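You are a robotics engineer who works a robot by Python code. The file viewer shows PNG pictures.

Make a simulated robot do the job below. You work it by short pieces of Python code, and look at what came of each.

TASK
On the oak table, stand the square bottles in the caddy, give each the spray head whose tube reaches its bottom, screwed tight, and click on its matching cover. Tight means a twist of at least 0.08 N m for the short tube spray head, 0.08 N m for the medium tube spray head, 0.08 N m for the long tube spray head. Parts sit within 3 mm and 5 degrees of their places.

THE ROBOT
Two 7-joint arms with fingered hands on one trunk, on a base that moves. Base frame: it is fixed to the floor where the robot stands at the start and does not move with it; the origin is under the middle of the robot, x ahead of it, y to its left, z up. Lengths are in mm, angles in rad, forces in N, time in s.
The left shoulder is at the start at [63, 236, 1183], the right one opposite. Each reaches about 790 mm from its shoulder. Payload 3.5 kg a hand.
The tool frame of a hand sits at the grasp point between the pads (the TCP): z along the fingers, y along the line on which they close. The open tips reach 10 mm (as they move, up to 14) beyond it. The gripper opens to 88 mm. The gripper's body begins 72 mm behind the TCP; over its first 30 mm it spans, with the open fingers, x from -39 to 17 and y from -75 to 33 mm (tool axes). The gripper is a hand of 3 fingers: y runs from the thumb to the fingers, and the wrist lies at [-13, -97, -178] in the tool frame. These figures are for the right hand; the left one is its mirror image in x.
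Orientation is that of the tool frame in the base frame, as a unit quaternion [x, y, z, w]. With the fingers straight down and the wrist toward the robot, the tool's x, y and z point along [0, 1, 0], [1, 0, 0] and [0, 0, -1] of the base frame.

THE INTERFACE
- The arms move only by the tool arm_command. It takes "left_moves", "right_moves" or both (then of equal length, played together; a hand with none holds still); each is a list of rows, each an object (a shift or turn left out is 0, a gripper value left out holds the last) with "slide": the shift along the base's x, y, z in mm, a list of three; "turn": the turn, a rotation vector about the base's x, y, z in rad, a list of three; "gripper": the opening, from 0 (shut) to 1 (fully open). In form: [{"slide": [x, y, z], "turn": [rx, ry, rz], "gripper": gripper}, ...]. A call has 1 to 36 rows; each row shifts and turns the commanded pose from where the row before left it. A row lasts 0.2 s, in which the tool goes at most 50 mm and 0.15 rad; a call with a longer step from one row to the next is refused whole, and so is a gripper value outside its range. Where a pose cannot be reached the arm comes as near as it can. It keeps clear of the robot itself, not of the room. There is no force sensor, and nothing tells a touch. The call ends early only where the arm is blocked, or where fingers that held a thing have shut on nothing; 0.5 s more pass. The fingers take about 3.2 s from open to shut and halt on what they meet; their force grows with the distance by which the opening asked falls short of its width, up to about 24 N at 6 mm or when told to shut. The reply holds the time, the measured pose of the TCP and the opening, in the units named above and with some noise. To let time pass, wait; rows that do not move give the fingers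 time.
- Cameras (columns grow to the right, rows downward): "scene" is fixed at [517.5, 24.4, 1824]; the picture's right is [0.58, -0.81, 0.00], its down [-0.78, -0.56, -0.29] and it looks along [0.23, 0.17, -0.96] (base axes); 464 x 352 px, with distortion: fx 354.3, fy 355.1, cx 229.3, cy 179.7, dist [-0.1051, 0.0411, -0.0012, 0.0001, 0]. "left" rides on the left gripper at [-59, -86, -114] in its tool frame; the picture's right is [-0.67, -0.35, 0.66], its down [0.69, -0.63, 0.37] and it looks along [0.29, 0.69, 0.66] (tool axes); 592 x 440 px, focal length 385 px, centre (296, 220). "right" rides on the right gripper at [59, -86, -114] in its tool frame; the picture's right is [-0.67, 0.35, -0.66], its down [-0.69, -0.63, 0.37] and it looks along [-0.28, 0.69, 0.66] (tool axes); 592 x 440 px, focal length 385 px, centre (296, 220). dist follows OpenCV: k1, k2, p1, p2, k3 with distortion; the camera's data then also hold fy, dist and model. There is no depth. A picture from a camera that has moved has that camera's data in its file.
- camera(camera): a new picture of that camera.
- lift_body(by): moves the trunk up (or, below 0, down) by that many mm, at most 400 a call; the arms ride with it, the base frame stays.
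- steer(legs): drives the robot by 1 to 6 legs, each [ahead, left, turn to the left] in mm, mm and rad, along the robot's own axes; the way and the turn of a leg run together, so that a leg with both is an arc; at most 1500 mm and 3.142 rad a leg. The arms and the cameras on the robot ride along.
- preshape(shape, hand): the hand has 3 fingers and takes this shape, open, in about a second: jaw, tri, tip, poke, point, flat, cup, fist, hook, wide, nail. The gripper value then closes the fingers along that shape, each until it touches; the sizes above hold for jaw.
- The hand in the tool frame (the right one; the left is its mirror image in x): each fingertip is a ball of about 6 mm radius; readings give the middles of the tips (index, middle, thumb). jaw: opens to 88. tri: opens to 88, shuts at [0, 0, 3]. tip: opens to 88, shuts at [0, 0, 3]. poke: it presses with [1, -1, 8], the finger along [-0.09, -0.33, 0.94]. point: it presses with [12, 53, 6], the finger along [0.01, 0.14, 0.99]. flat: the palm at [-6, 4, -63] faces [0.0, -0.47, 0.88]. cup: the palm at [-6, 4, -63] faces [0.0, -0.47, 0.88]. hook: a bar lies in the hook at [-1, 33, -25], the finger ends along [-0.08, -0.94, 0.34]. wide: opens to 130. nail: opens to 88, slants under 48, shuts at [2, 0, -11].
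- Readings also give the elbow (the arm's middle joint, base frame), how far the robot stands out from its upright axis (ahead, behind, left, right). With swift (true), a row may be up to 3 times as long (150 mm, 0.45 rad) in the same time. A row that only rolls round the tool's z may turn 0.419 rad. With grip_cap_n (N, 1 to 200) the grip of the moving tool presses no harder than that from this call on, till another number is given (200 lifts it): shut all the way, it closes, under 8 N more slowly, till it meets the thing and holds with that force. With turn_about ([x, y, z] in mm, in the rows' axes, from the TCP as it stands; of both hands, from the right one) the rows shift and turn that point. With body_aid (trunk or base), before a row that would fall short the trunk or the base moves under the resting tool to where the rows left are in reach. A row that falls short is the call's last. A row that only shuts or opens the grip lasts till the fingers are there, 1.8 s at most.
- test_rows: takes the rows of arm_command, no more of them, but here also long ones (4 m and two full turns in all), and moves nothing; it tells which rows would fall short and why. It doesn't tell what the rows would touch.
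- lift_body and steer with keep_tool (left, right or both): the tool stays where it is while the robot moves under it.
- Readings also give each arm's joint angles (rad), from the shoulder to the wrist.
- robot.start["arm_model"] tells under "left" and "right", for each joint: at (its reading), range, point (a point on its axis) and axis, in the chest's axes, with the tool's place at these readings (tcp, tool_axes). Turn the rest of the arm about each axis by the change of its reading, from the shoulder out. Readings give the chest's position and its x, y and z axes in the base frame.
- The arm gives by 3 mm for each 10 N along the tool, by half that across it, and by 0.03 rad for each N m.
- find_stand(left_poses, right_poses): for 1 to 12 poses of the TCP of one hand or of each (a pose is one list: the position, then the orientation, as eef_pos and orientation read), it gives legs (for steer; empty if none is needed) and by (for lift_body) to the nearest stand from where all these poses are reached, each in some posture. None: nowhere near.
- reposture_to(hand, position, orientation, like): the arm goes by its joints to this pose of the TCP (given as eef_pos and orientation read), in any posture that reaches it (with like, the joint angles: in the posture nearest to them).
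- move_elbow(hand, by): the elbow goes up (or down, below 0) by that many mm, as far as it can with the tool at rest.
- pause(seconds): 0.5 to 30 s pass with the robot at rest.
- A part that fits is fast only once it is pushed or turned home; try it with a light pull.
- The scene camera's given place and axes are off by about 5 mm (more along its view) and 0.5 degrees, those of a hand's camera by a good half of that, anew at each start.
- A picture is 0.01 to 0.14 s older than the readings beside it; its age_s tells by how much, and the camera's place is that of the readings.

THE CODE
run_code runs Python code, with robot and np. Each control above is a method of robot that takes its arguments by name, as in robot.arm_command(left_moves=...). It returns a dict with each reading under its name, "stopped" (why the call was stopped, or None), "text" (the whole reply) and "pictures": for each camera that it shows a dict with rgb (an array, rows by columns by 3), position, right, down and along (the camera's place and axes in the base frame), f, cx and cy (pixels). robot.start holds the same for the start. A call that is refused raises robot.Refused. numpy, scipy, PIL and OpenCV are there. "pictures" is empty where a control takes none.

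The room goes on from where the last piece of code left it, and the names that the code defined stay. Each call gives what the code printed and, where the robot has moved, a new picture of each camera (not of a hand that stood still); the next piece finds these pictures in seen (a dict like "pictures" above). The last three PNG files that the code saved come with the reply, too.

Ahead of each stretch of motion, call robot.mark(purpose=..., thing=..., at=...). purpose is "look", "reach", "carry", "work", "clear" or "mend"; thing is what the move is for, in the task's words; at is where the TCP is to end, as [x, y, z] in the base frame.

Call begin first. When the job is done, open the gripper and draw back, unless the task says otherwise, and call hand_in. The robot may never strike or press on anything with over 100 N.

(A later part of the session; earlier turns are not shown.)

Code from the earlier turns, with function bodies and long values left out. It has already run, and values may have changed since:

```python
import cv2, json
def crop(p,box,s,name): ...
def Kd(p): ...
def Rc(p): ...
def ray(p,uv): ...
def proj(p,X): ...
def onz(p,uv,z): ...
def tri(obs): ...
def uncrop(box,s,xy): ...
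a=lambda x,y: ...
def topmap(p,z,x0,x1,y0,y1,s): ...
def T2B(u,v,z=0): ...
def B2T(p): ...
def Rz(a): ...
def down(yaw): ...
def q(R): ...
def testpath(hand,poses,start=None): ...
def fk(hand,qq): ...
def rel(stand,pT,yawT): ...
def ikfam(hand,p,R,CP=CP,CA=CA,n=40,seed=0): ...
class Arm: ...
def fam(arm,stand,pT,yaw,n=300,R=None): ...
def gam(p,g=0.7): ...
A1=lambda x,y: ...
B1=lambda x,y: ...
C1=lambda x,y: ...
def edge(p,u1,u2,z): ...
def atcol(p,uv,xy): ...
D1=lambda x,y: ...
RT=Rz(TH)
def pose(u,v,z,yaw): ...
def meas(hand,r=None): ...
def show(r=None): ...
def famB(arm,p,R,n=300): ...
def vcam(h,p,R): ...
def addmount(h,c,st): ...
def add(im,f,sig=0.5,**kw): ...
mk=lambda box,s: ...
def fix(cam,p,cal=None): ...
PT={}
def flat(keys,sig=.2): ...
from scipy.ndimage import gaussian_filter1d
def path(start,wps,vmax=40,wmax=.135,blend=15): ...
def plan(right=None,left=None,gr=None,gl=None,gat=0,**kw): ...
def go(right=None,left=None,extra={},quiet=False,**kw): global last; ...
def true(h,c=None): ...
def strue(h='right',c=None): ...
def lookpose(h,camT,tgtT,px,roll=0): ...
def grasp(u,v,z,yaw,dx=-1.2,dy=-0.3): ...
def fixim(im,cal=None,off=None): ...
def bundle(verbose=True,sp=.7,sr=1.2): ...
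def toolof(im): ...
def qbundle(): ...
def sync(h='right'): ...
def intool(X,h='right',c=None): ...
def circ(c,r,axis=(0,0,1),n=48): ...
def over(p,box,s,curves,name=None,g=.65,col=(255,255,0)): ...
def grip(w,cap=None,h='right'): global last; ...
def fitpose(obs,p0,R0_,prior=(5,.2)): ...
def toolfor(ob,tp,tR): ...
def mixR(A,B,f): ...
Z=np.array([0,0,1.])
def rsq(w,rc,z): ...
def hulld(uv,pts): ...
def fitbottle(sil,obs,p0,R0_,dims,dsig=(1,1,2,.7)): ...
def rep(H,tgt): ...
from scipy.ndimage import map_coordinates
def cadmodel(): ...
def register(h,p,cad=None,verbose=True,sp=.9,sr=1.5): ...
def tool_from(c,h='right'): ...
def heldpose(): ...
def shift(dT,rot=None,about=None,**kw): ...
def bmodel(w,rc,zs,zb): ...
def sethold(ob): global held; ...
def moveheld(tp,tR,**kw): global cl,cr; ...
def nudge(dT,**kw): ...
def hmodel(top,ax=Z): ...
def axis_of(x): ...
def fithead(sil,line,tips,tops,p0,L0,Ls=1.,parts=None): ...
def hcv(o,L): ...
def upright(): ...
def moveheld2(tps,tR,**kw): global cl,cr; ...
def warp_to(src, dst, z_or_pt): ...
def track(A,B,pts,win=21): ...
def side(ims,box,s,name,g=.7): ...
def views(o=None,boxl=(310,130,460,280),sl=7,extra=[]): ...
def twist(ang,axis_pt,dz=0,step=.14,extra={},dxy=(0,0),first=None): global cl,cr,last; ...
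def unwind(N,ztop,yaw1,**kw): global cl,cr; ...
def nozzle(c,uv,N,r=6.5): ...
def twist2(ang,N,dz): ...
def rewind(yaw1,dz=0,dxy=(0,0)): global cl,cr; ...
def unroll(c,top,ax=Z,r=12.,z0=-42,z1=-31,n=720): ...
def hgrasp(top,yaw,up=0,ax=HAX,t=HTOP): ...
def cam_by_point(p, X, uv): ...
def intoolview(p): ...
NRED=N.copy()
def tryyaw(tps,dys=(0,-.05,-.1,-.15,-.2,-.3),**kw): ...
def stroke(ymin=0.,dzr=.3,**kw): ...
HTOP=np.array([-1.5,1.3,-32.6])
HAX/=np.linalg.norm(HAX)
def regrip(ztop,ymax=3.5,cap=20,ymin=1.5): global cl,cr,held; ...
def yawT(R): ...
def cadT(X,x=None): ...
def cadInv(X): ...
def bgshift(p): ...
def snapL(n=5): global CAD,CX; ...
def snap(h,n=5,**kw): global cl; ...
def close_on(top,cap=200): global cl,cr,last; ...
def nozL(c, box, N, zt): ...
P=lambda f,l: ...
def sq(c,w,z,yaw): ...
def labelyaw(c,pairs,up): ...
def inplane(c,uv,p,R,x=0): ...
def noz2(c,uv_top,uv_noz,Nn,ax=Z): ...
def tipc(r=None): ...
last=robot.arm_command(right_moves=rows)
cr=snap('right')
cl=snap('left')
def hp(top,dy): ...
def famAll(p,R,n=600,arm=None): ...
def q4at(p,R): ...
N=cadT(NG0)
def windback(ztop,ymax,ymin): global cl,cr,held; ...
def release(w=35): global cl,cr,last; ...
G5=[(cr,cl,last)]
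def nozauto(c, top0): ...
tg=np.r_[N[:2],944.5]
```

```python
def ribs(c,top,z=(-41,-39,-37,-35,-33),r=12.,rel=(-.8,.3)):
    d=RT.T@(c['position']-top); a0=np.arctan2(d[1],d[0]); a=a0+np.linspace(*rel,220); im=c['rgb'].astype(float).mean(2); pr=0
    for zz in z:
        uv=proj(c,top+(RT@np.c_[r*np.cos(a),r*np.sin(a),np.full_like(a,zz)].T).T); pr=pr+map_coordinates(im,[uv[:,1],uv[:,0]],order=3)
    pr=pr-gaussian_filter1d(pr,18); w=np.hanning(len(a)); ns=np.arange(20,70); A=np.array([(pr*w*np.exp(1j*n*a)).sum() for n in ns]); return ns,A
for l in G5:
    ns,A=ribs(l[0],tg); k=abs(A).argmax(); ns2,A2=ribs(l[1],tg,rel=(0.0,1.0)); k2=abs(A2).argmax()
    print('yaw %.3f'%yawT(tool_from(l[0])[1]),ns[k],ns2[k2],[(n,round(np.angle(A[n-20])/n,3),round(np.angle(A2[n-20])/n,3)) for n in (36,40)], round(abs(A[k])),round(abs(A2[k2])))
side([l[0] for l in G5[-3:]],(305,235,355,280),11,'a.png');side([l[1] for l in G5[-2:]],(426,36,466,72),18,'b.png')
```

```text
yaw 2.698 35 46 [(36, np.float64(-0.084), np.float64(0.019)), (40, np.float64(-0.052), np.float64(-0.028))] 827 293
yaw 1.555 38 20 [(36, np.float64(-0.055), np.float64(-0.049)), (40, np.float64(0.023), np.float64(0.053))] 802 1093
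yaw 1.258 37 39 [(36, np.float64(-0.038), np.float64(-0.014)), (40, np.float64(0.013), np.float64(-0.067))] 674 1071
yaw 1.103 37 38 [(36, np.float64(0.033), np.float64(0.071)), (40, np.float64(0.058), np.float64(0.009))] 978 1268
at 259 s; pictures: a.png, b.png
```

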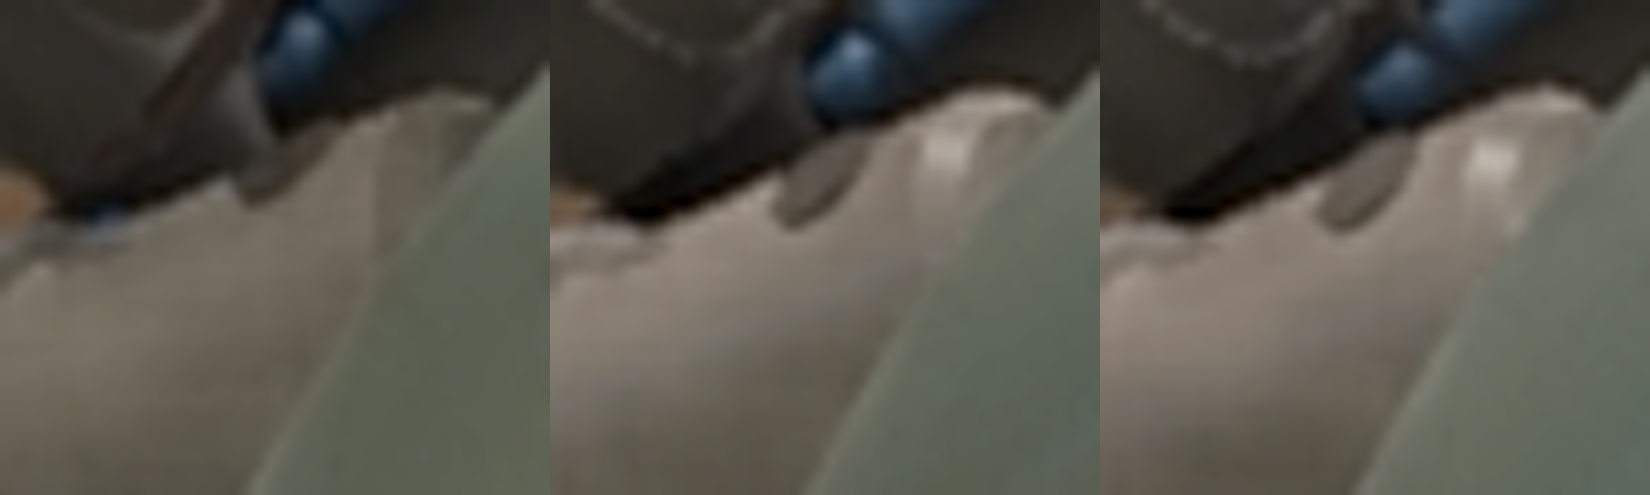

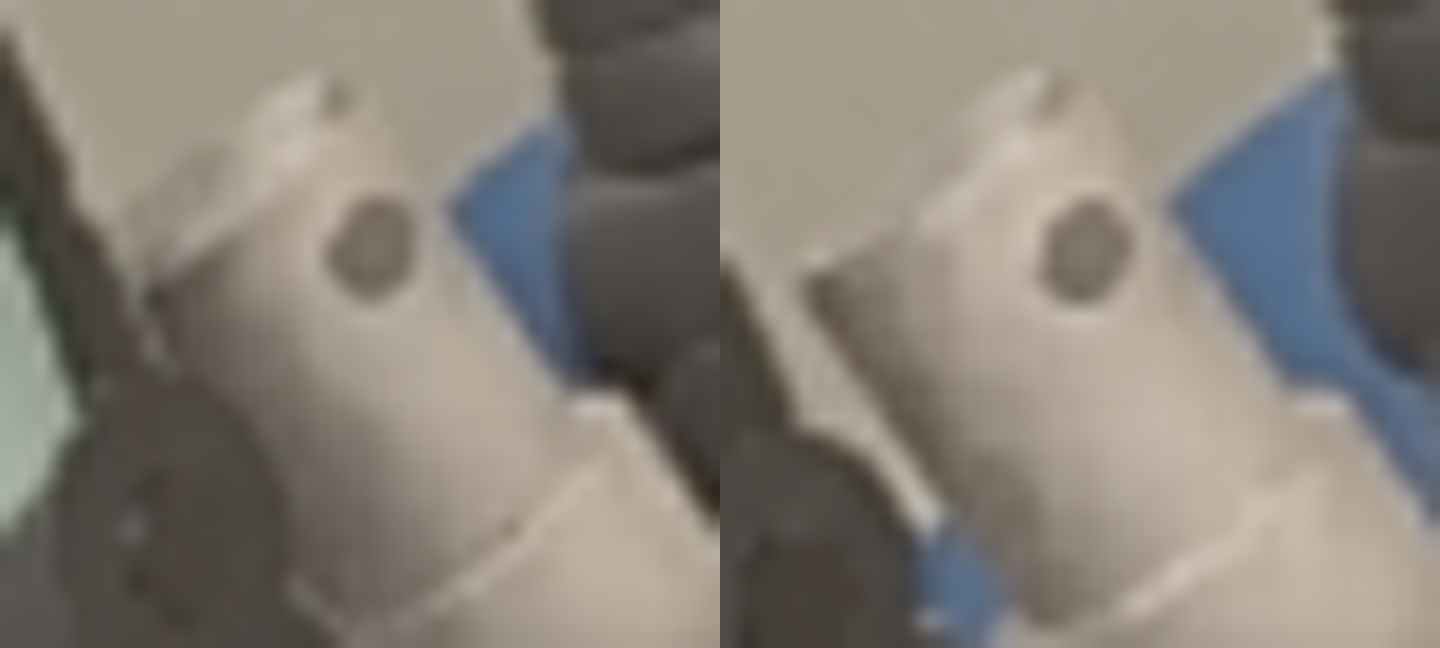

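```python
def step(a,dz=-.1,**kw):
    twist(a,np.r_[N[:2],tg[2]-36],dz=dz,step=.1,**kw); tipc(); G5.append((cr,cl,last))
    for l in G5[-2:]:
        ns,A=ribs(l[0],tg); ns2,A2=ribs(l[1],tg,rel=(-.2,.7)); uv=nozauto(l[1],tg)
        print('yaw %.3f'%yawT(tool_from(l[0])[1]),'ribs %.3f %.3f'%(np.angle(A[16])/36,np.angle(A2[16])/36),uv,nozzle(l[1],uv,N))
    side([l[0] for l in G5[-2:]],(225,225,365,360),6,'a.png');side([l[1] for l in G5[-2:]],(420,30,495,115),9,'b.png')
step(-.15)
```

```text
t 259.4 stopped None chest [-304.25  597.79 1174.2 ]
right [ 96.29 353.05 911.7 ] yaw 0.958 tilt(mrad) [52.45 30.01] w 13.6 elbow [ 103.  480. 1262.] q [ 1.97  0.34  2.5   2.35 -0.51 -1.98 -2.33]
left [ 66.91 578.55 945.9 ] yaw -0.730 tilt(mrad) [ 250.68 -374.28] w 31.0 elbow [-127.  975.  990.] q [ 0.91  0.45 -1.08  2.13  0.69 -1.08  1.01]
tips [[4.8, 12.1, 4.7], [-9.5, 13.6, 2.7], [-2.1, -15.5, 2.6]]
right reg n 306 med res 0.20 off [ 1.5   0.72  0.52  1.43 -2.99 -5.31]
caddy du,dv,dyaw(mrad) [-4.7  -3.98 39.33] n 312 res 0.09 bg [[0.6000000238418579, -0.0], [-41.599998474121094, 26.0]]
tool [ 97.33 353.65 911.23] wanted [ 97.07 353.62 911.56]
tips [[4.8, 12.1, 4.7], [-9.5, 13.6, 2.7], [-2.1, -15.5, 2.6]] centre [-3.7 -0.4] r 15.2 ang [ 56. 112. -84.] w 13.6
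yaw 1.103 ribs 0.033 0.075 [445.86  49.68] (2.45, 940.0)
yaw 0.963 ribs 0.058 -0.057 [445.41  50.71] (2.35, 939.6)
at 259 s; pictures: scene, right, a.png, b.png
```

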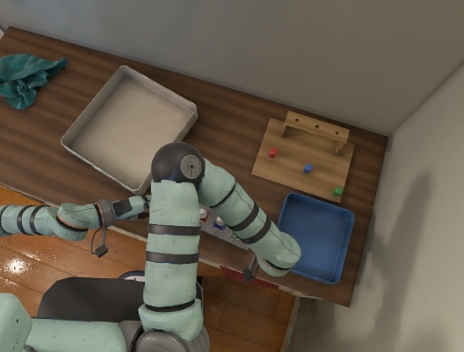

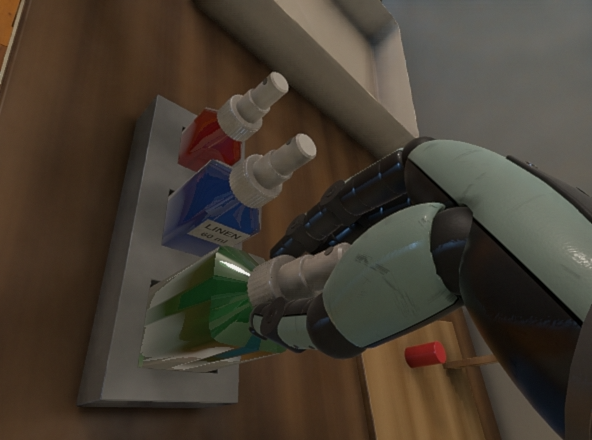

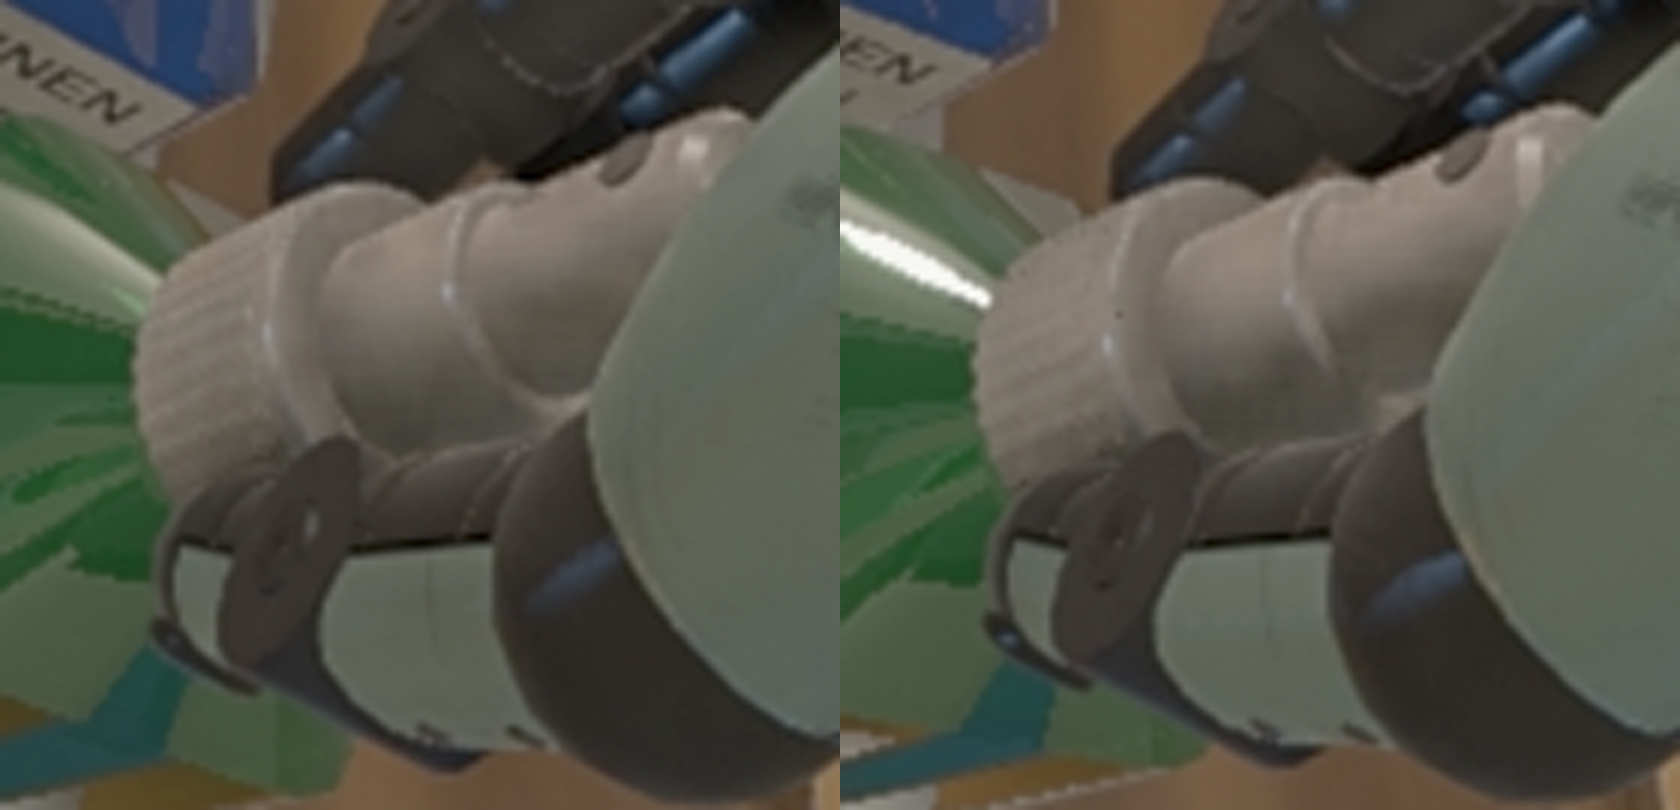

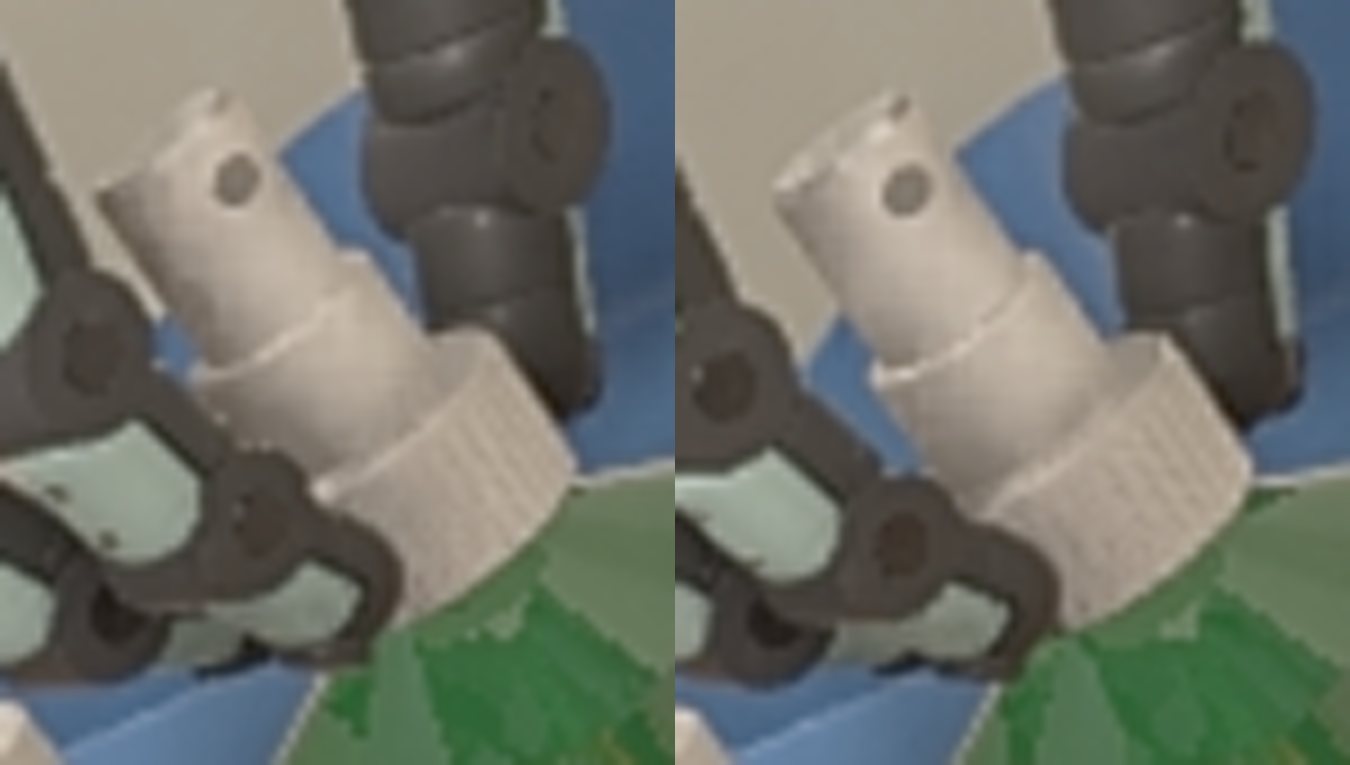

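```python
step(-.2)
```

```text
t 260.4 stopped None chest [-304.13  597.85 1174.2 ]
right [ 96.6  353.37 912.2 ] yaw 0.753 tilt(mrad) [57.55 20.69] w 14.5 elbow [  98.  481. 1271.] q [ 2.    0.35  2.55  2.43 -0.4  -1.9  -2.29]
left [ 67.04 578.62 945.9 ] yaw -0.730 tilt(mrad) [ 246.6  -373.67] w 31.0 elbow [-127.  975.  990.] q [ 0.91  0.45 -1.08  2.13  0.69 -1.08  1.01]
tips [[5.4, 11.7, 2.7], [-9.1, 13.8, 2.6], [1.2, -15.0, 3.5]]
right reg n 290 med res 0.19 off [ 1.47 -0.63  0.56  2.02 -2.25 -4.26]
caddy du,dv,dyaw(mrad) [-4.84 -4.15 39.13] n 319 res 0.08 bg [[1.2000000476837158, 0.10000000149011612], [-2.0, -0.6000000238418579]]
tool [ 97.57 353.61 911.66] wanted [ 97.46 353.6  911.13]
tips [[5.4, 11.7, 2.7], [-9.1, 13.8, 2.6], [1.2, -15.0, 3.5]] centre [-3.8 -0.5] r 15.3 ang [ 53. 110. -71.] w 14.5
yaw 0.963 ribs 0.058 -0.057 [445.41  50.71] (2.35, 939.6)
yaw 0.756 ribs -0.081 -0.059 [443.88  49.03] (2.32, 941.3)
at 260 s; pictures: scene, right, a.png, b.png
```

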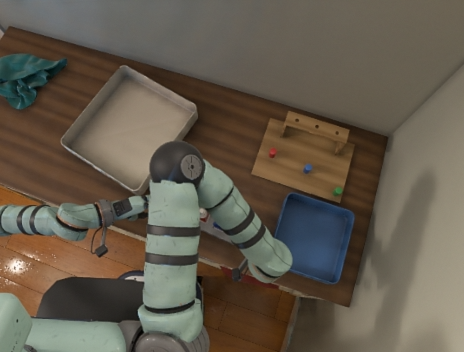

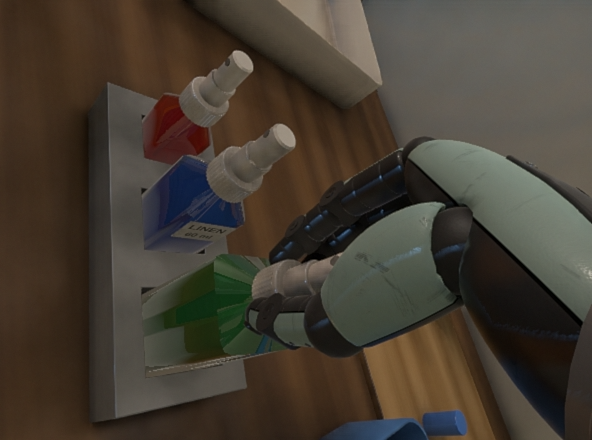

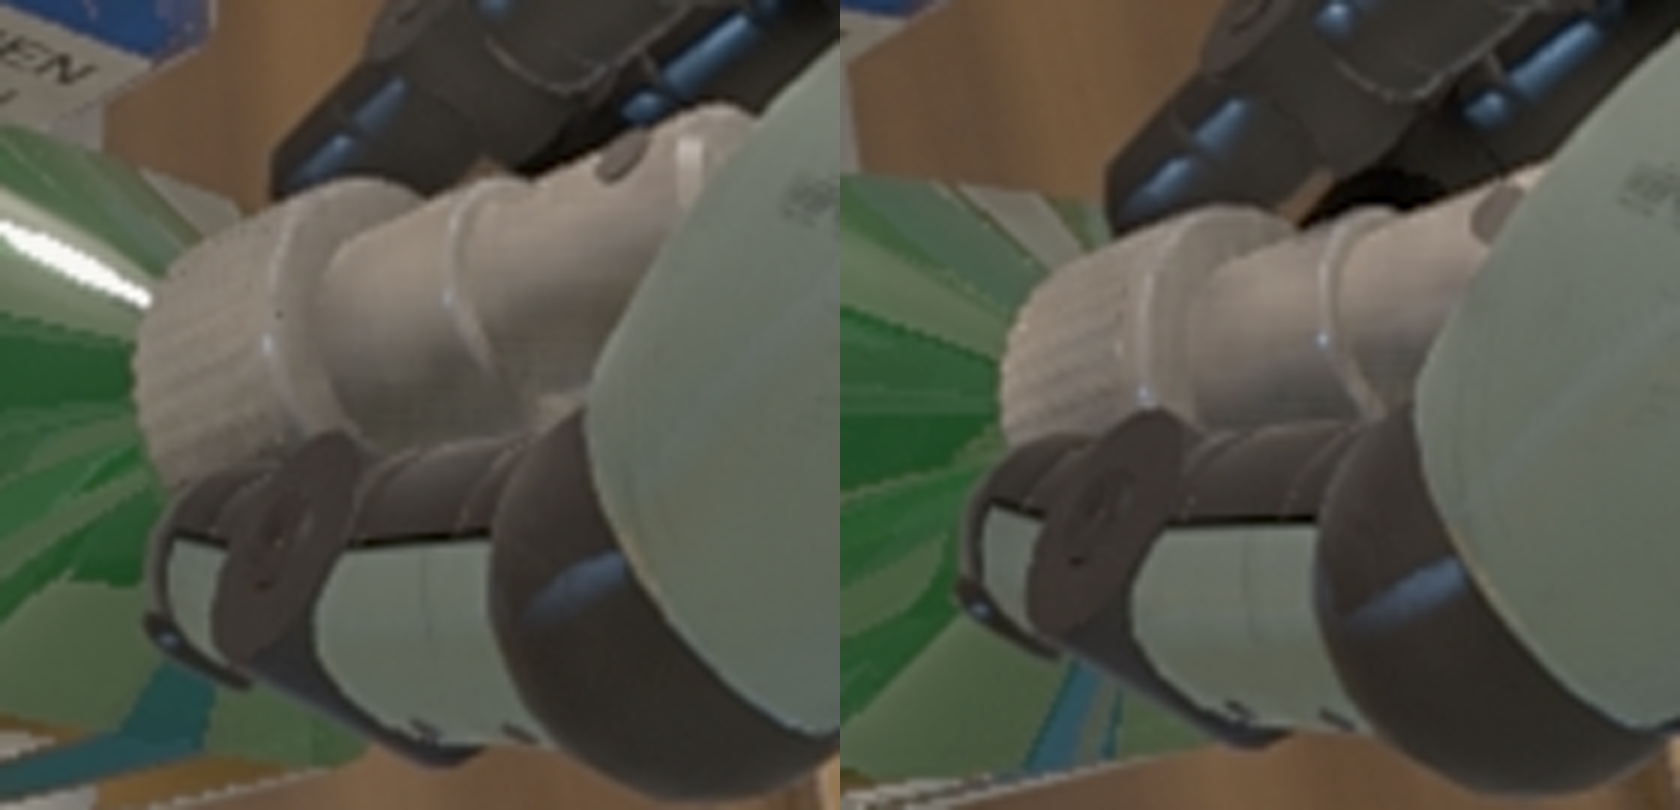

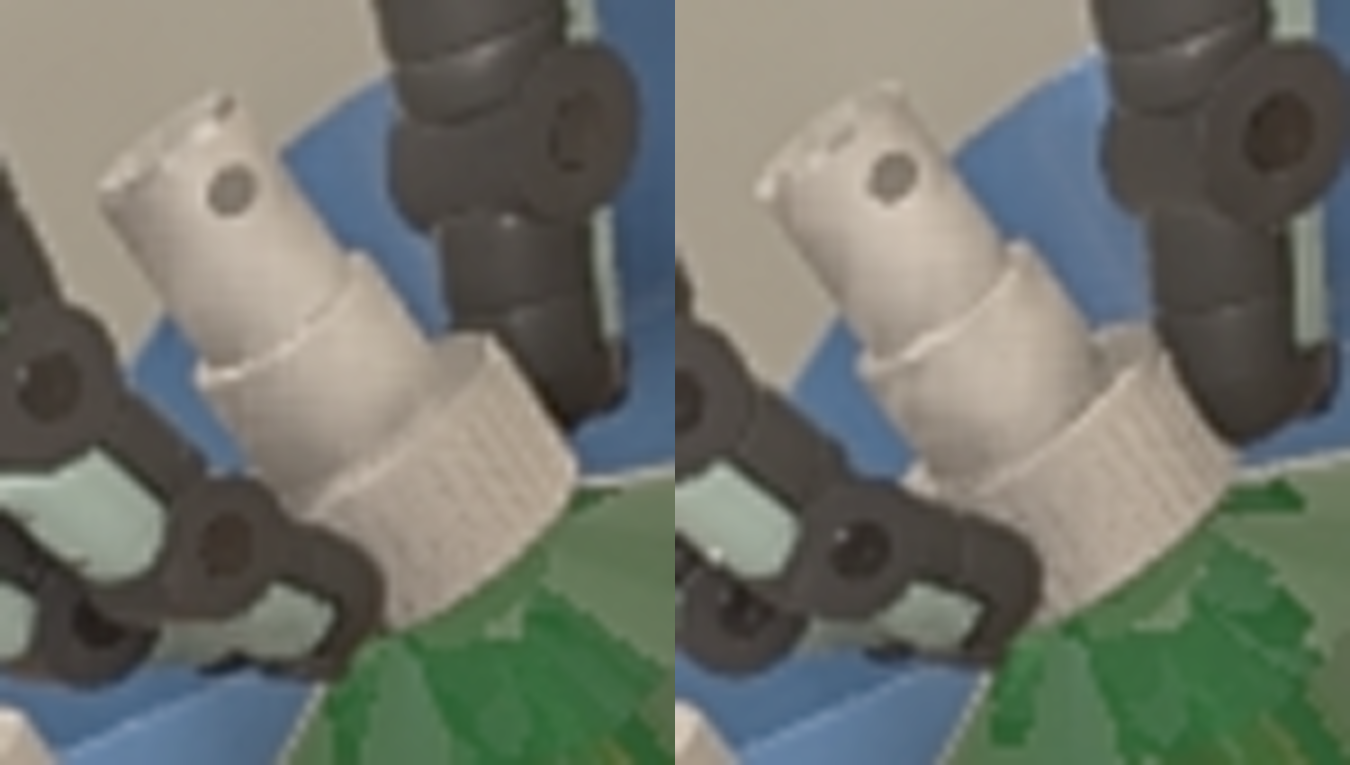

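```python
release(); G5.append((cr,cl,last)); windback(944.5,1.35,1.1); G5.append((cr,cl,last))
close_on(np.r_[N[:2],944.6],cap=200); tipc(); G5.append((cr,cl,last))
step(-.2,dz=0)
for l in G5[-4:]: uv=nozauto(l[1],tg); print(uv,nozzle(l[1],uv,N))
side([l[1] for l in G5[-4:]],(420,30,495,115),5,'c.png')
```

```text
right reg n 289 med res 0.17 off [-0.12 -1.34 -0.61  1.75 -2.44 -2.71]
caddy du,dv,dyaw(mrad) [-4.9  -3.92 39.32] n 316 res 0.09 bg [[0.8999999761581421, 0.20000000298023224], [-32.900001525878906, 20.299999237060547]]
recovery cam [ 0.28 -0.36 -0.5 ] [ 1.32  1.06 -6.3 ] reported [ 0.29 -0.09 -0.8 ]
right reg n 314 med res 0.18 off [-0.27  1.19  0.47 -2.37 -0.89 -0.59]
caddy du,dv,dyaw(mrad) [-4.96 -4.05 38.91] n 318 res 0.08 bg [[1.100000023841858, 0.20000000298023224], [-49.20000076293945, 30.299999237060547]]
top in tool [ -1.14   1.74 -32.91] yaw 1.3481326885758855
right reg n 316 med res 0.17 off [ 1.02 -0.63  0.16  0.79 -1.18 -3.09]
caddy du,dv,dyaw(mrad) [-4.91 -3.89 39.23] n 319 res 0.10 bg [[0.20000000298023224, -0.0], [-21.700000762939453, 16.799999237060547]]
t 265.0 stopped None chest [-304.5   596.61 1174.6 ]
right [ 95.27 353.46 913.1 ] yaw 1.349 tilt(mrad) [39.92 49.41] w 13.4 elbow [ 102.  488. 1245.] q [ 1.91  0.29  2.42  2.21 -0.65 -2.12 -2.43]
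left [ 67.24 578.24 945.8 ] yaw -0.731 tilt(mrad) [ 250.29 -372.56] w 31.0 elbow [-127.  975.  990.] q [ 0.91  0.45 -1.08  2.13  0.69 -1.08  1.01]
tips [[6.7, 13.9, 3.3], [-10.3, 13.1, 2.3], [0.2, -14.3, 3.4]]
low end off [ -0.12   0.23 -10.14] yaw 1.920 up [-2.26 -2.06]
tips [[6.7, 13.9, 3.3], [-10.3, 13.1, 2.3], [0.2, -14.3, 3.4]] centre [-1.2  0.9] r 15.2 ang [ 59. 127. -85.] w 13.4
t 266.0 stopped None chest [-304.79  596.7  1174.6 ]
right [ 95.07 352.79 913.2 ] yaw 1.154 tilt(mrad) [54.39 37.32] w 12.0 elbow [ 102.  483. 1253.] q [ 1.94  0.31  2.46  2.29 -0.57 -2.06 -2.38]
left [ 67.08 578.4  945.9 ] yaw -0.731 tilt(mrad) [ 250.29 -372.56] w 31.0 elbow [-127.  975.  990.] q [ 0.91  0.45 -1.08  2.13  0.69 -1.08  1.01]
tips [[2.6, 13.5, 3.5], [-9.9, 14.2, 4.5], [-5.3, -15.3, 2.1]]
right reg n 302 med res 0.15 off [ 0.64  0.43 -0.51  0.11 -1.02 -2.07]
caddy du,dv,dyaw(mrad) [-4.76 -3.89 39.43] n 313 res 0.10 bg [[0.5, -0.0], [-54.5, 33.099998474121094]]
tool [ 95.69 353.55 912.67] wanted [ 96.72 353.89 912.51]
tips [[2.6, 13.5, 3.5], [-9.9, 14.2, 4.5], [-5.3, -15.3, 2.1]] centre [-4.4 -0.1] r 15.3 ang [ 63. 111. -93.] w 12.0
yaw 1.349 ribs 0.052 0.082 [443.68  51.27] (2.18, 940.1)
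yaw 1.153 ribs 0.086 0.015 [442.01  50.83] (2.07, 941.2)
[446.49  50.34] (2.47, 939.3)
[446.38  50.32] (2.46, 939.4)
[443.68  51.27] (2.18, 940.1)
[442.01  50.83] (2.07, 941.2)
at 266 s; pictures: scene, right, a.png, b.png, c.png
```

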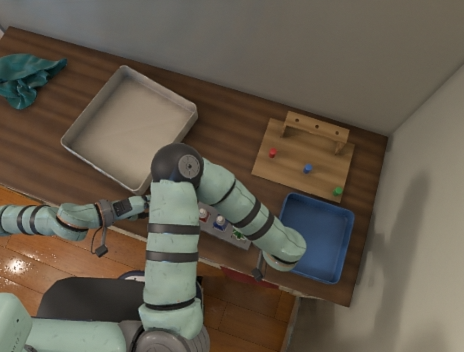

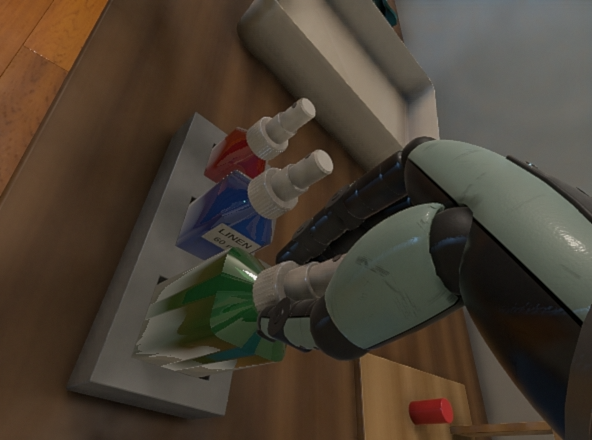

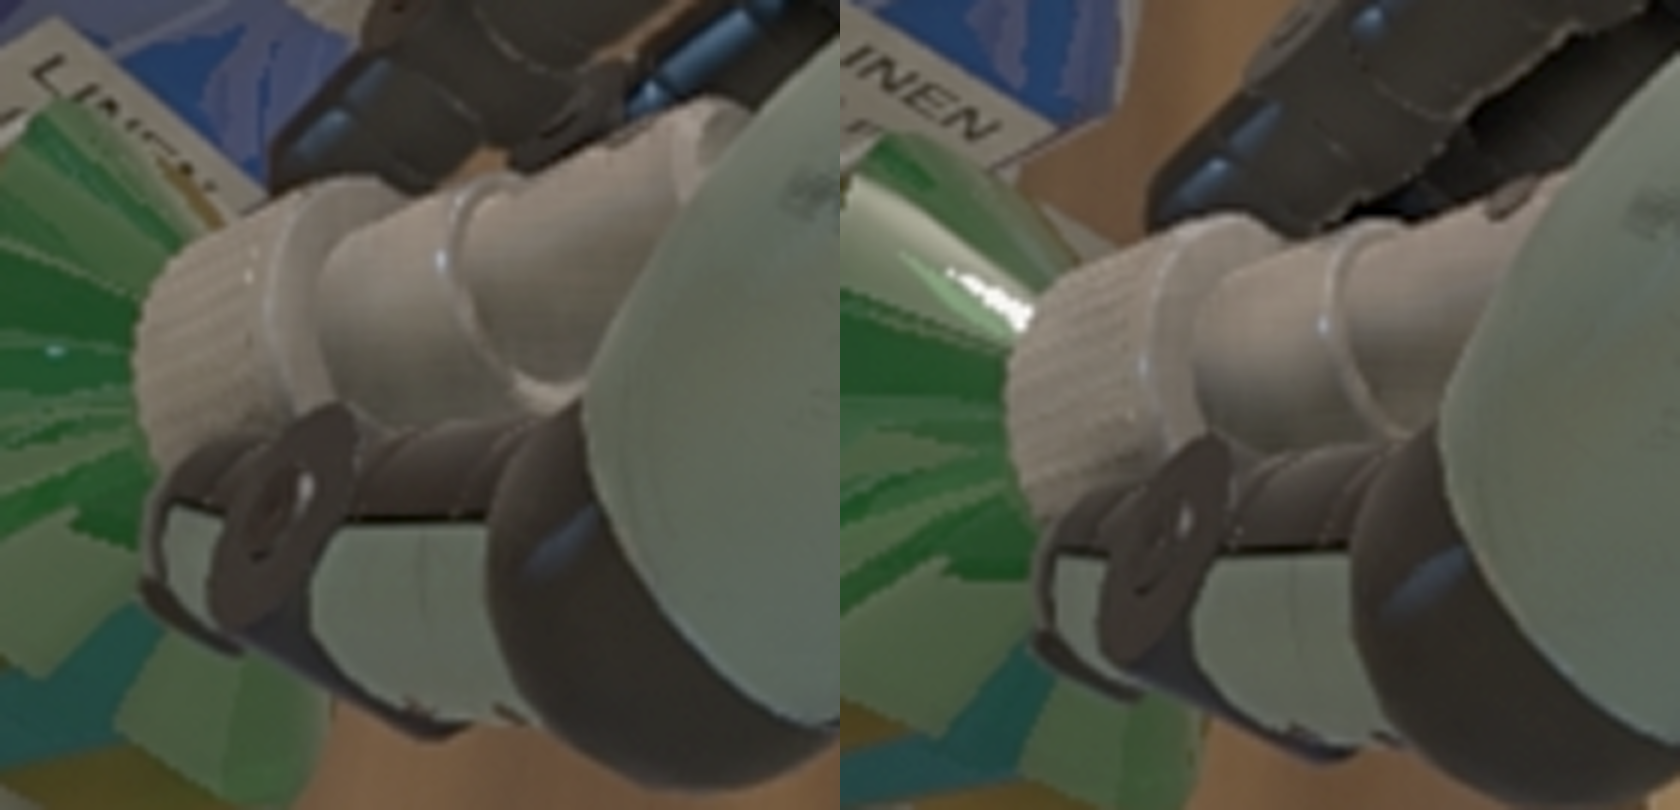

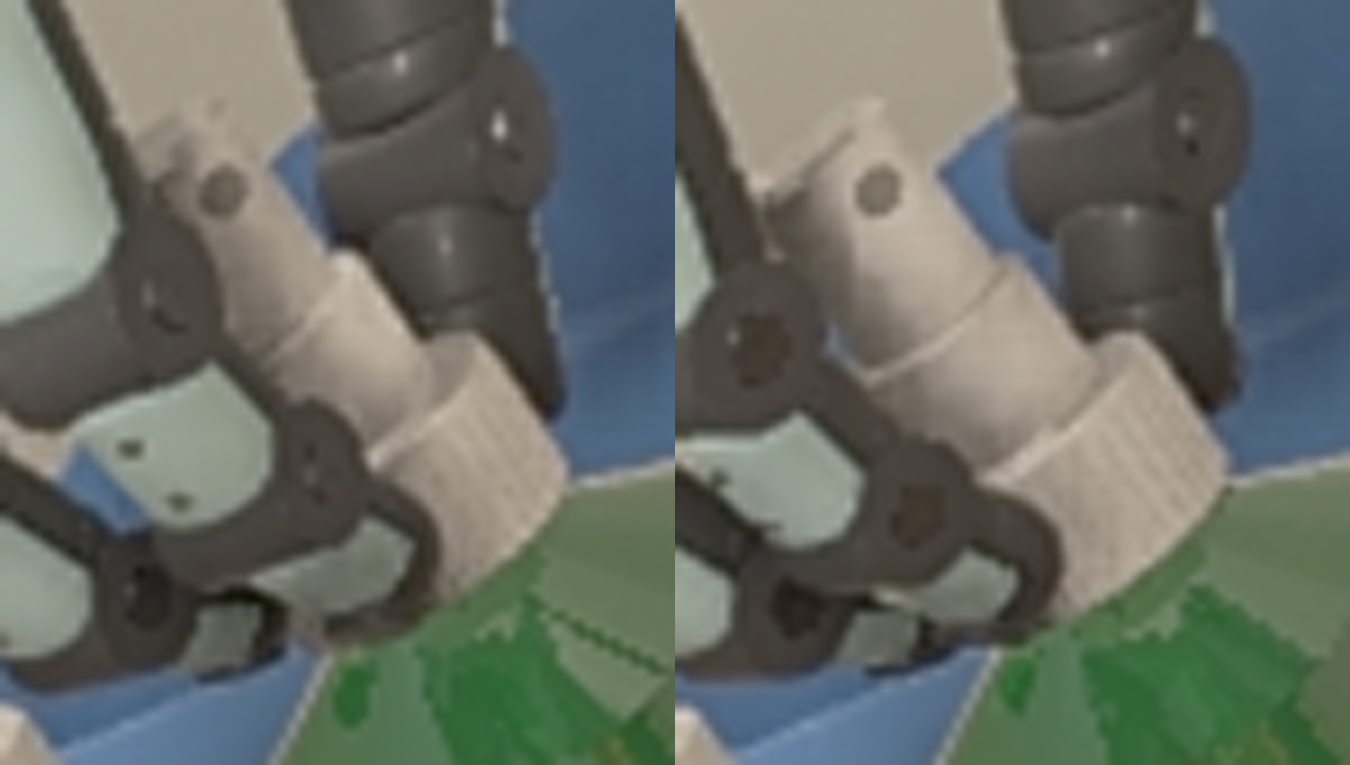

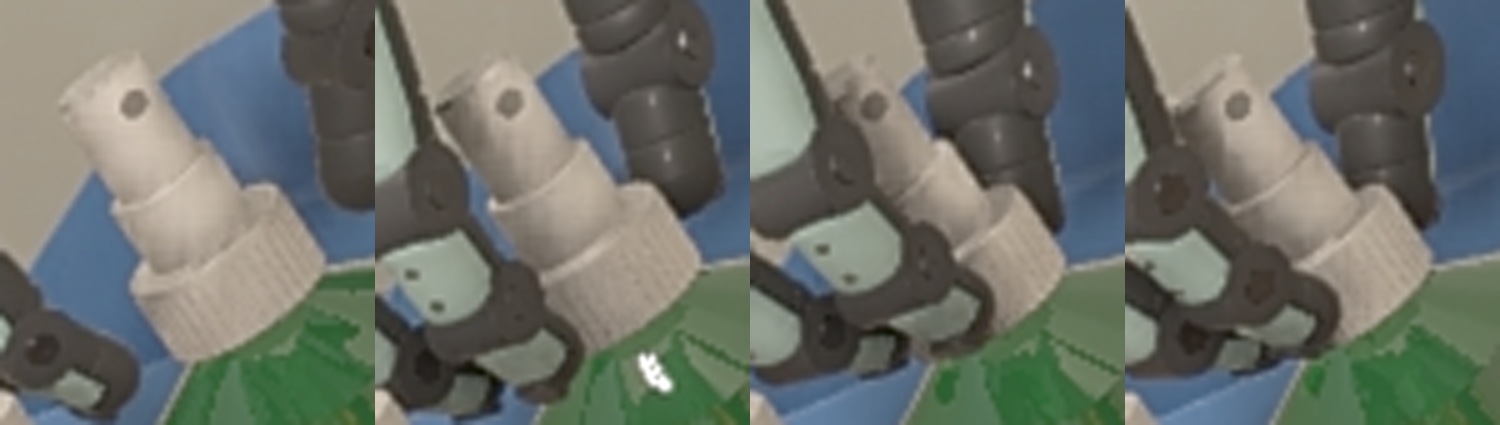

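```python
def nozrel(c,top0):
    uv=nozauto(c,top0); A,B=proj(c,[top0,top0-18*Z]); ax=(B-A)/np.linalg.norm(B-A); n=np.array([ax[1],-ax[0]])
    d=c['position']-top0; side_=np.cross(d,Z); side_/=np.linalg.norm(side_); rp=abs((proj(c,top0-8*Z+6.5*side_)[0]-proj(c,top0-8*Z-6.5*side_)[0])@n)/2
    im=c['rgb'].astype(float); im=im[...,0]; es=[]
    for s in (8,10,12,14):
        t=np.arange(0,16,.1); Pn=uv+s*ax+t[:,None]*n; g=gaussian_filter1d(map_coordinates(im,[Pn[:,1],Pn[:,0]],order=3),5,order=1); es.append(t[g.argmin()])
    dT=RT.T@d; return round(float(np.arctan2(dT[1],dT[0])+np.arcsin(np.clip(1-np.median(es)/rp,-1,1))),3),np.round(es,1),round(rp,1)
for l in G5[2:]: print('yaw %.2f'%yawT(tool_from(l[0])[1]),l[2]['right_gripper_width'],nozrel(l[1],tg))
```

```text
yaw 1.26 13.5 (2.693, array([4.3, 4.3, 4.4, 6.4]), np.float64(10.0))
yaw 1.10 13.5 (2.61, array([5.1, 5. , 5. , 7.1]), np.float64(10.0))
yaw 0.96 13.6 (2.471, array([6.3, 6.1, 6.3, 8.1]), np.float64(10.0))
yaw 0.76 14.5 (2.52, array([5.8, 5.9, 5.8, 7.8]), np.float64(10.0))
yaw 0.75 31.8 (2.509, array([5.9, 5.9, 6. , 8. ]), np.float64(10.0))
yaw 1.35 31.8 (2.471, array([6.3, 6.3, 6.1, 8.5]), np.float64(10.0))
yaw 1.35 13.4 (2.413, array([6.6, 6.9, 6.8, 9. ]), np.float64(10.0))
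yaw 1.15 12.0 (2.439, array([6.5, 6.5, 6.7, 8.7]), np.float64(10.0))
at 266 s; pictures: none, as the robot has not moved
```

```python
def twistseq(angs,piv,dz=0,dxy=(0,0),tail=[],extra={}):
    global last,cr,cl
    p,R=tool_from(cr); cum=np.r_[0,np.cumsum(angs)]; fr=np.linspace(0,1,len(cum))
    pp=[piv+Rz(a)@(p-piv)+f*(RT@np.array([dxy[0],dxy[1],dz])) for a,f in zip(cum,fr)]
    rows=[{'slide':(pp[i+1]-pp[i]).tolist(),'turn':[0,0,float(angs[i])]} for i in range(len(angs))]+tail
    t=robot.test_rows(right_moves=rows)['text']; assert 'fall short' not in t,t
    last=robot.arm_command(right_moves=rows,**extra); show(); cr=snap('right');cl=snap('left')
twistseq([-.06,-.07,-.04,0,.08,.1,.05],np.r_[N[:2],908]); tipc(); G5.append((cr,cl,last)); print(nozrel(cl,tg))
over(cr,(110,200,370,400),5,hmodel(tg),'a.png');side([l[1] for l in G5[-2:]],(420,30,560,190),5,'b.png')
```

```text
t 267.9 stopped None chest [-305.26  596.53 1175.9 ]
right [ 96.09 353.74 912.7 ] yaw 1.215 tilt(mrad) [47.55 40.93] w 11.1 elbow [ 102.  484. 1252.] q [ 1.94  0.31  2.46  2.26 -0.62 -2.06 -2.41]
left [ 67.05 578.3  945.9 ] yaw -0.731 tilt(mrad) [ 250.29 -372.56] w 31.0 elbow [-126.  977.  992.] q [ 0.91  0.45 -1.08  2.13  0.69 -1.07  1.01]
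tips [[1.7, 12.1, 3.3], [-9.5, 12.8, 2.7], [-2.7, -15.0, 3.6]]
right reg n 320 med res 0.16 off [ 0.9   0.07  0.85  0.64 -1.16 -1.65]
caddy du,dv,dyaw(mrad) [-4.82 -3.92 39.53] n 314 res 0.09 bg [[0.4000000059604645, 0.10000000149011612], [-11.399999618530273, 6.900000095367432]]
tips [[1.7, 12.1, 3.3], [-9.5, 12.8, 2.7], [-2.7, -15.0, 3.6]] centre [-4.7 -0.8] r 14.4 ang [ 63. 109. -82.] w 11.1
(2.445, array([6.5, 6.6, 6.5, 9.4]), np.float64(10.0))
at 268 s; pictures: scene, right, a.png, b.png
```

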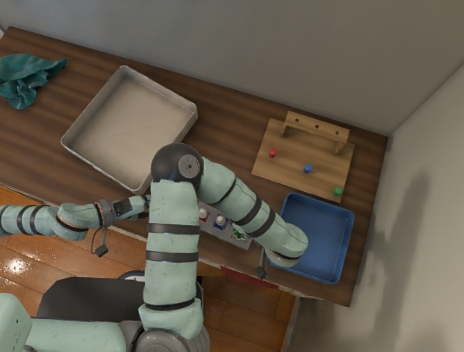

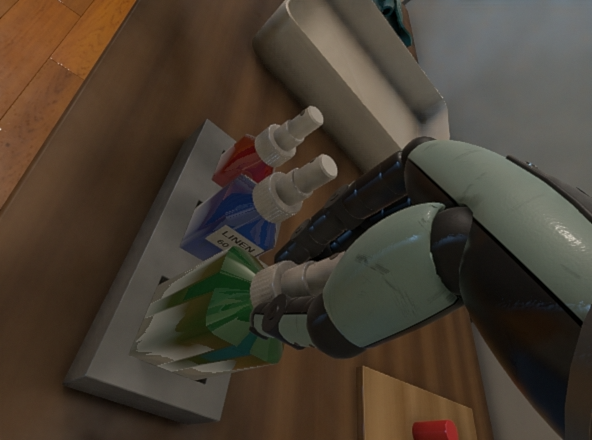

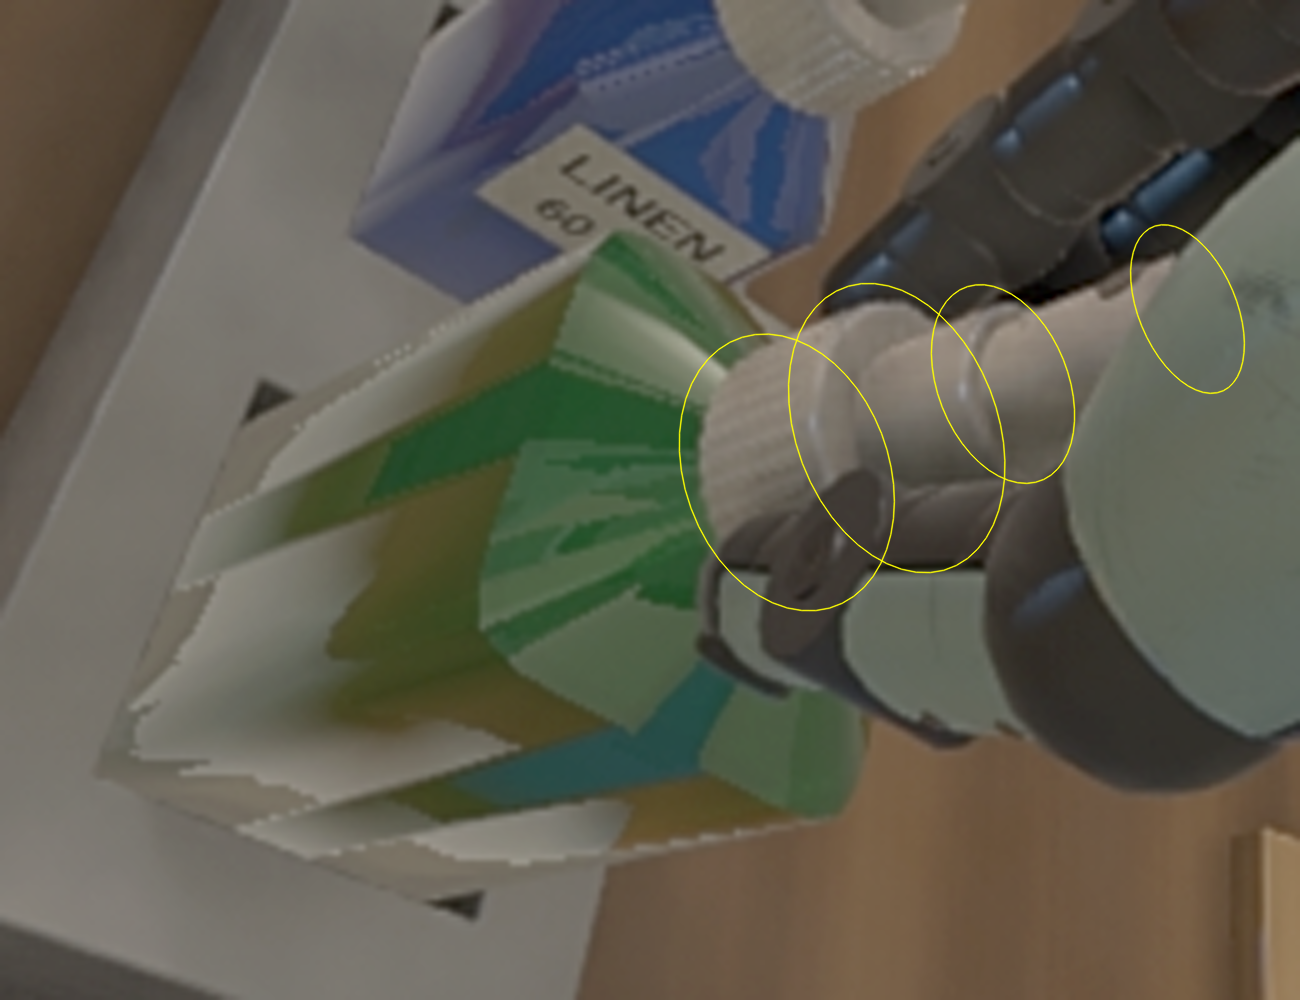

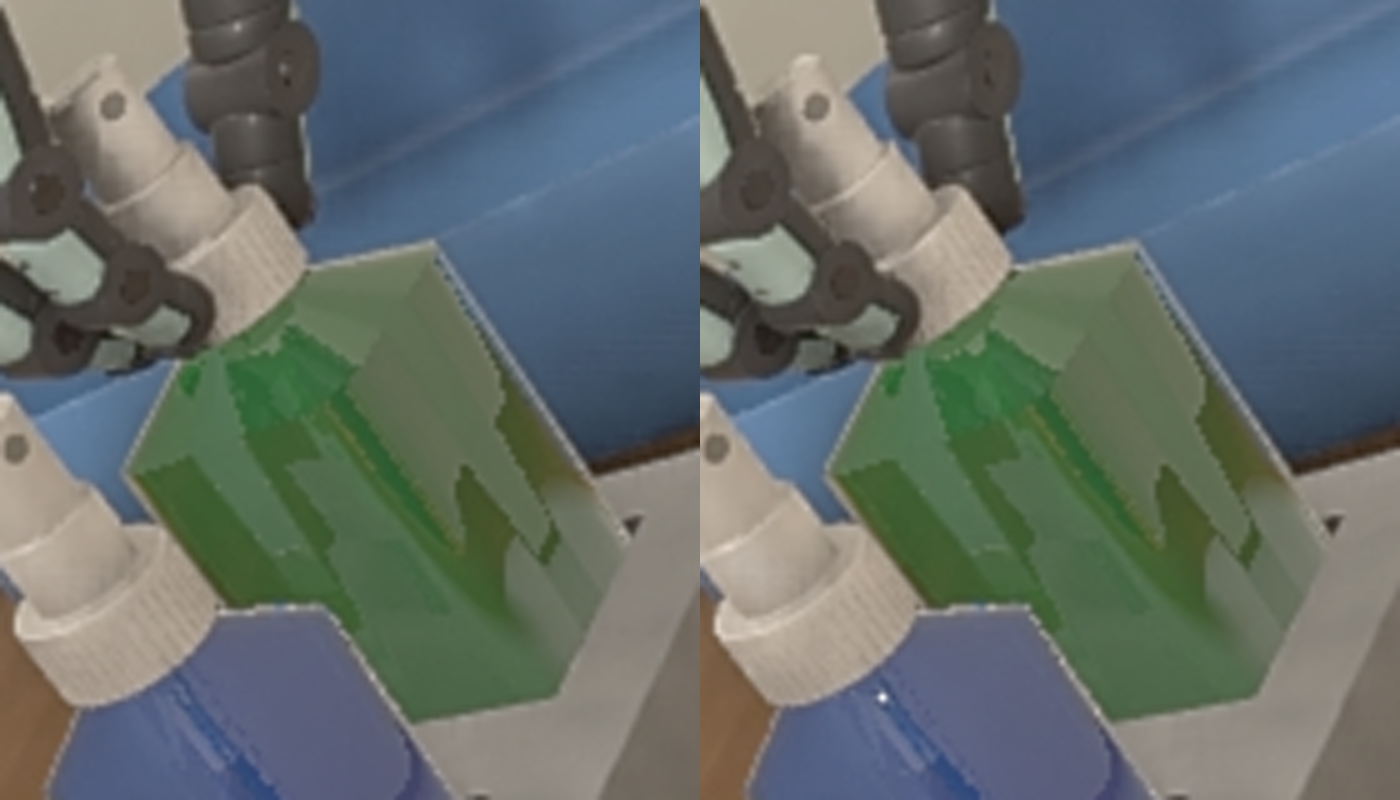

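```python
twistseq([.05,.07,.04],np.r_[N[:2],908],dxy=(-1.2,.5)); tipc(); print(nozrel(cl,tg))
robot.mark(purpose='clear',thing='long tube spray head',at=[float(N[0]),float(N[1]),962.])
release(); print(nozrel(cl,tg)); G5.append((cr,cl,last))
over(cr,(110,200,370,400),5,hmodel(tg),'a.png');over(cl,(340,20,590,310),4,hmodel(tg),'b.png')
CT=np.array([-1.3,-.3,-9.]); CAX=np.array([-.02,.04,-1]);CAX/=np.linalg.norm(CAX)
rc=PT['rc']; print(B2T(rc),B2T(PT['bc']),B2T(PT['gc'])); tr=np.r_[cadT(NRED)[:2],912.6]
for y in (.3,.6,.95):
    print(y,testpath('right',[hgrasp(tg,1.35,52,HAX,HTOP),hgrasp(rc,y,60,CAX,CT),hgrasp(rc,y,0,CAX,CT),hgrasp(rc,y,60,CAX,CT),hgrasp(tr,.95,45,CAX,CT),hgrasp(tr,.95,4,CAX,CT)],last)['text'].split('right fingertips')[0])
```

```text
t 268.7 stopped None chest [-304.34  597.5  1176.4 ]
right [ 93.5  354.52 912.5 ] yaw 1.376 tilt(mrad) [43.17 48.97] w 11.4 elbow [ 100.  488. 1243.] q [ 1.91  0.29  2.43  2.21 -0.67 -2.11 -2.46]
left [ 67.46 578.28 945.7 ] yaw -0.733 tilt(mrad) [ 248.23 -375.07] w 31.0 elbow [-126.  977.  992.] q [ 0.91  0.45 -1.08  2.13  0.69 -1.07  1.01]
tips [[1.8, 13.4, 2.8], [-10.5, 11.8, 2.6], [2.1, -15.2, 3.6]]
right reg n 307 med res 0.16 off [ 0.99  0.86 -0.47  0.07 -1.43 -2.8 ]
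caddy du,dv,dyaw(mrad) [-5.01 -4.02 38.82] n 316 res 0.09 bg [[1.0, 0.10000000149011612], [-33.900001525878906, 21.600000381469727]]
tips [[1.8, 13.4, 2.8], [-10.5, 11.8, 2.6], [2.1, -15.2, 3.6]] centre [-2.6 -0.9] r 15.0 ang [ 73. 122. -72.] w 11.4
(2.397, array([7. , 6.8, 7. , 9.5]), np.float64(10.0))
right reg n 319 med res 0.15 off [ 0.36  1.51  0.39 -0.66 -1.05 -1.49]
caddy du,dv,dyaw(mrad) [-4.9  -3.97 38.9 ] n 313 res 0.10 bg [[1.0, 0.20000000298023224], [-8.600000381469727, 5.0]]
recovery cam [-0.44  0.46 -0.27] [ 1.22  0.7  -6.53] reported [ 0.64 -0.3  -0.2 ]
(2.445, array([6.6, 6.5, 6.5, 8.7]), np.float64(10.0))
[360.9  336.94 840.58] [346.   222.78 840.65] [305.67 119.13 840.59]
0.3 right hand would fall short: row 5, 6 (row 5: the arm would meet the robot's body; short by 118.0 mm and 0.262 rad; another posture of the arm reaches the last pose; with body_aid the robot looks for a place from which the rows are in reach)

0.6 right hand would fall short: row 5, 6 (row 5: the arm would meet the robot's body; short by 95.0 mm and 0.105 rad; another posture of the arm reaches the last pose; with body_aid the robot looks for a place from which the rows are in reach)

0.95 right hand would fall short: row 5, 6 (row 5: the arm would meet the robot's body; short by 82.0 mm and 0.0 rad; another posture of the arm reaches the last pose; with body_aid the robot looks for a place from which the rows are in reach)
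at 270 s; pictures: scene, right, a.png, b.png
```

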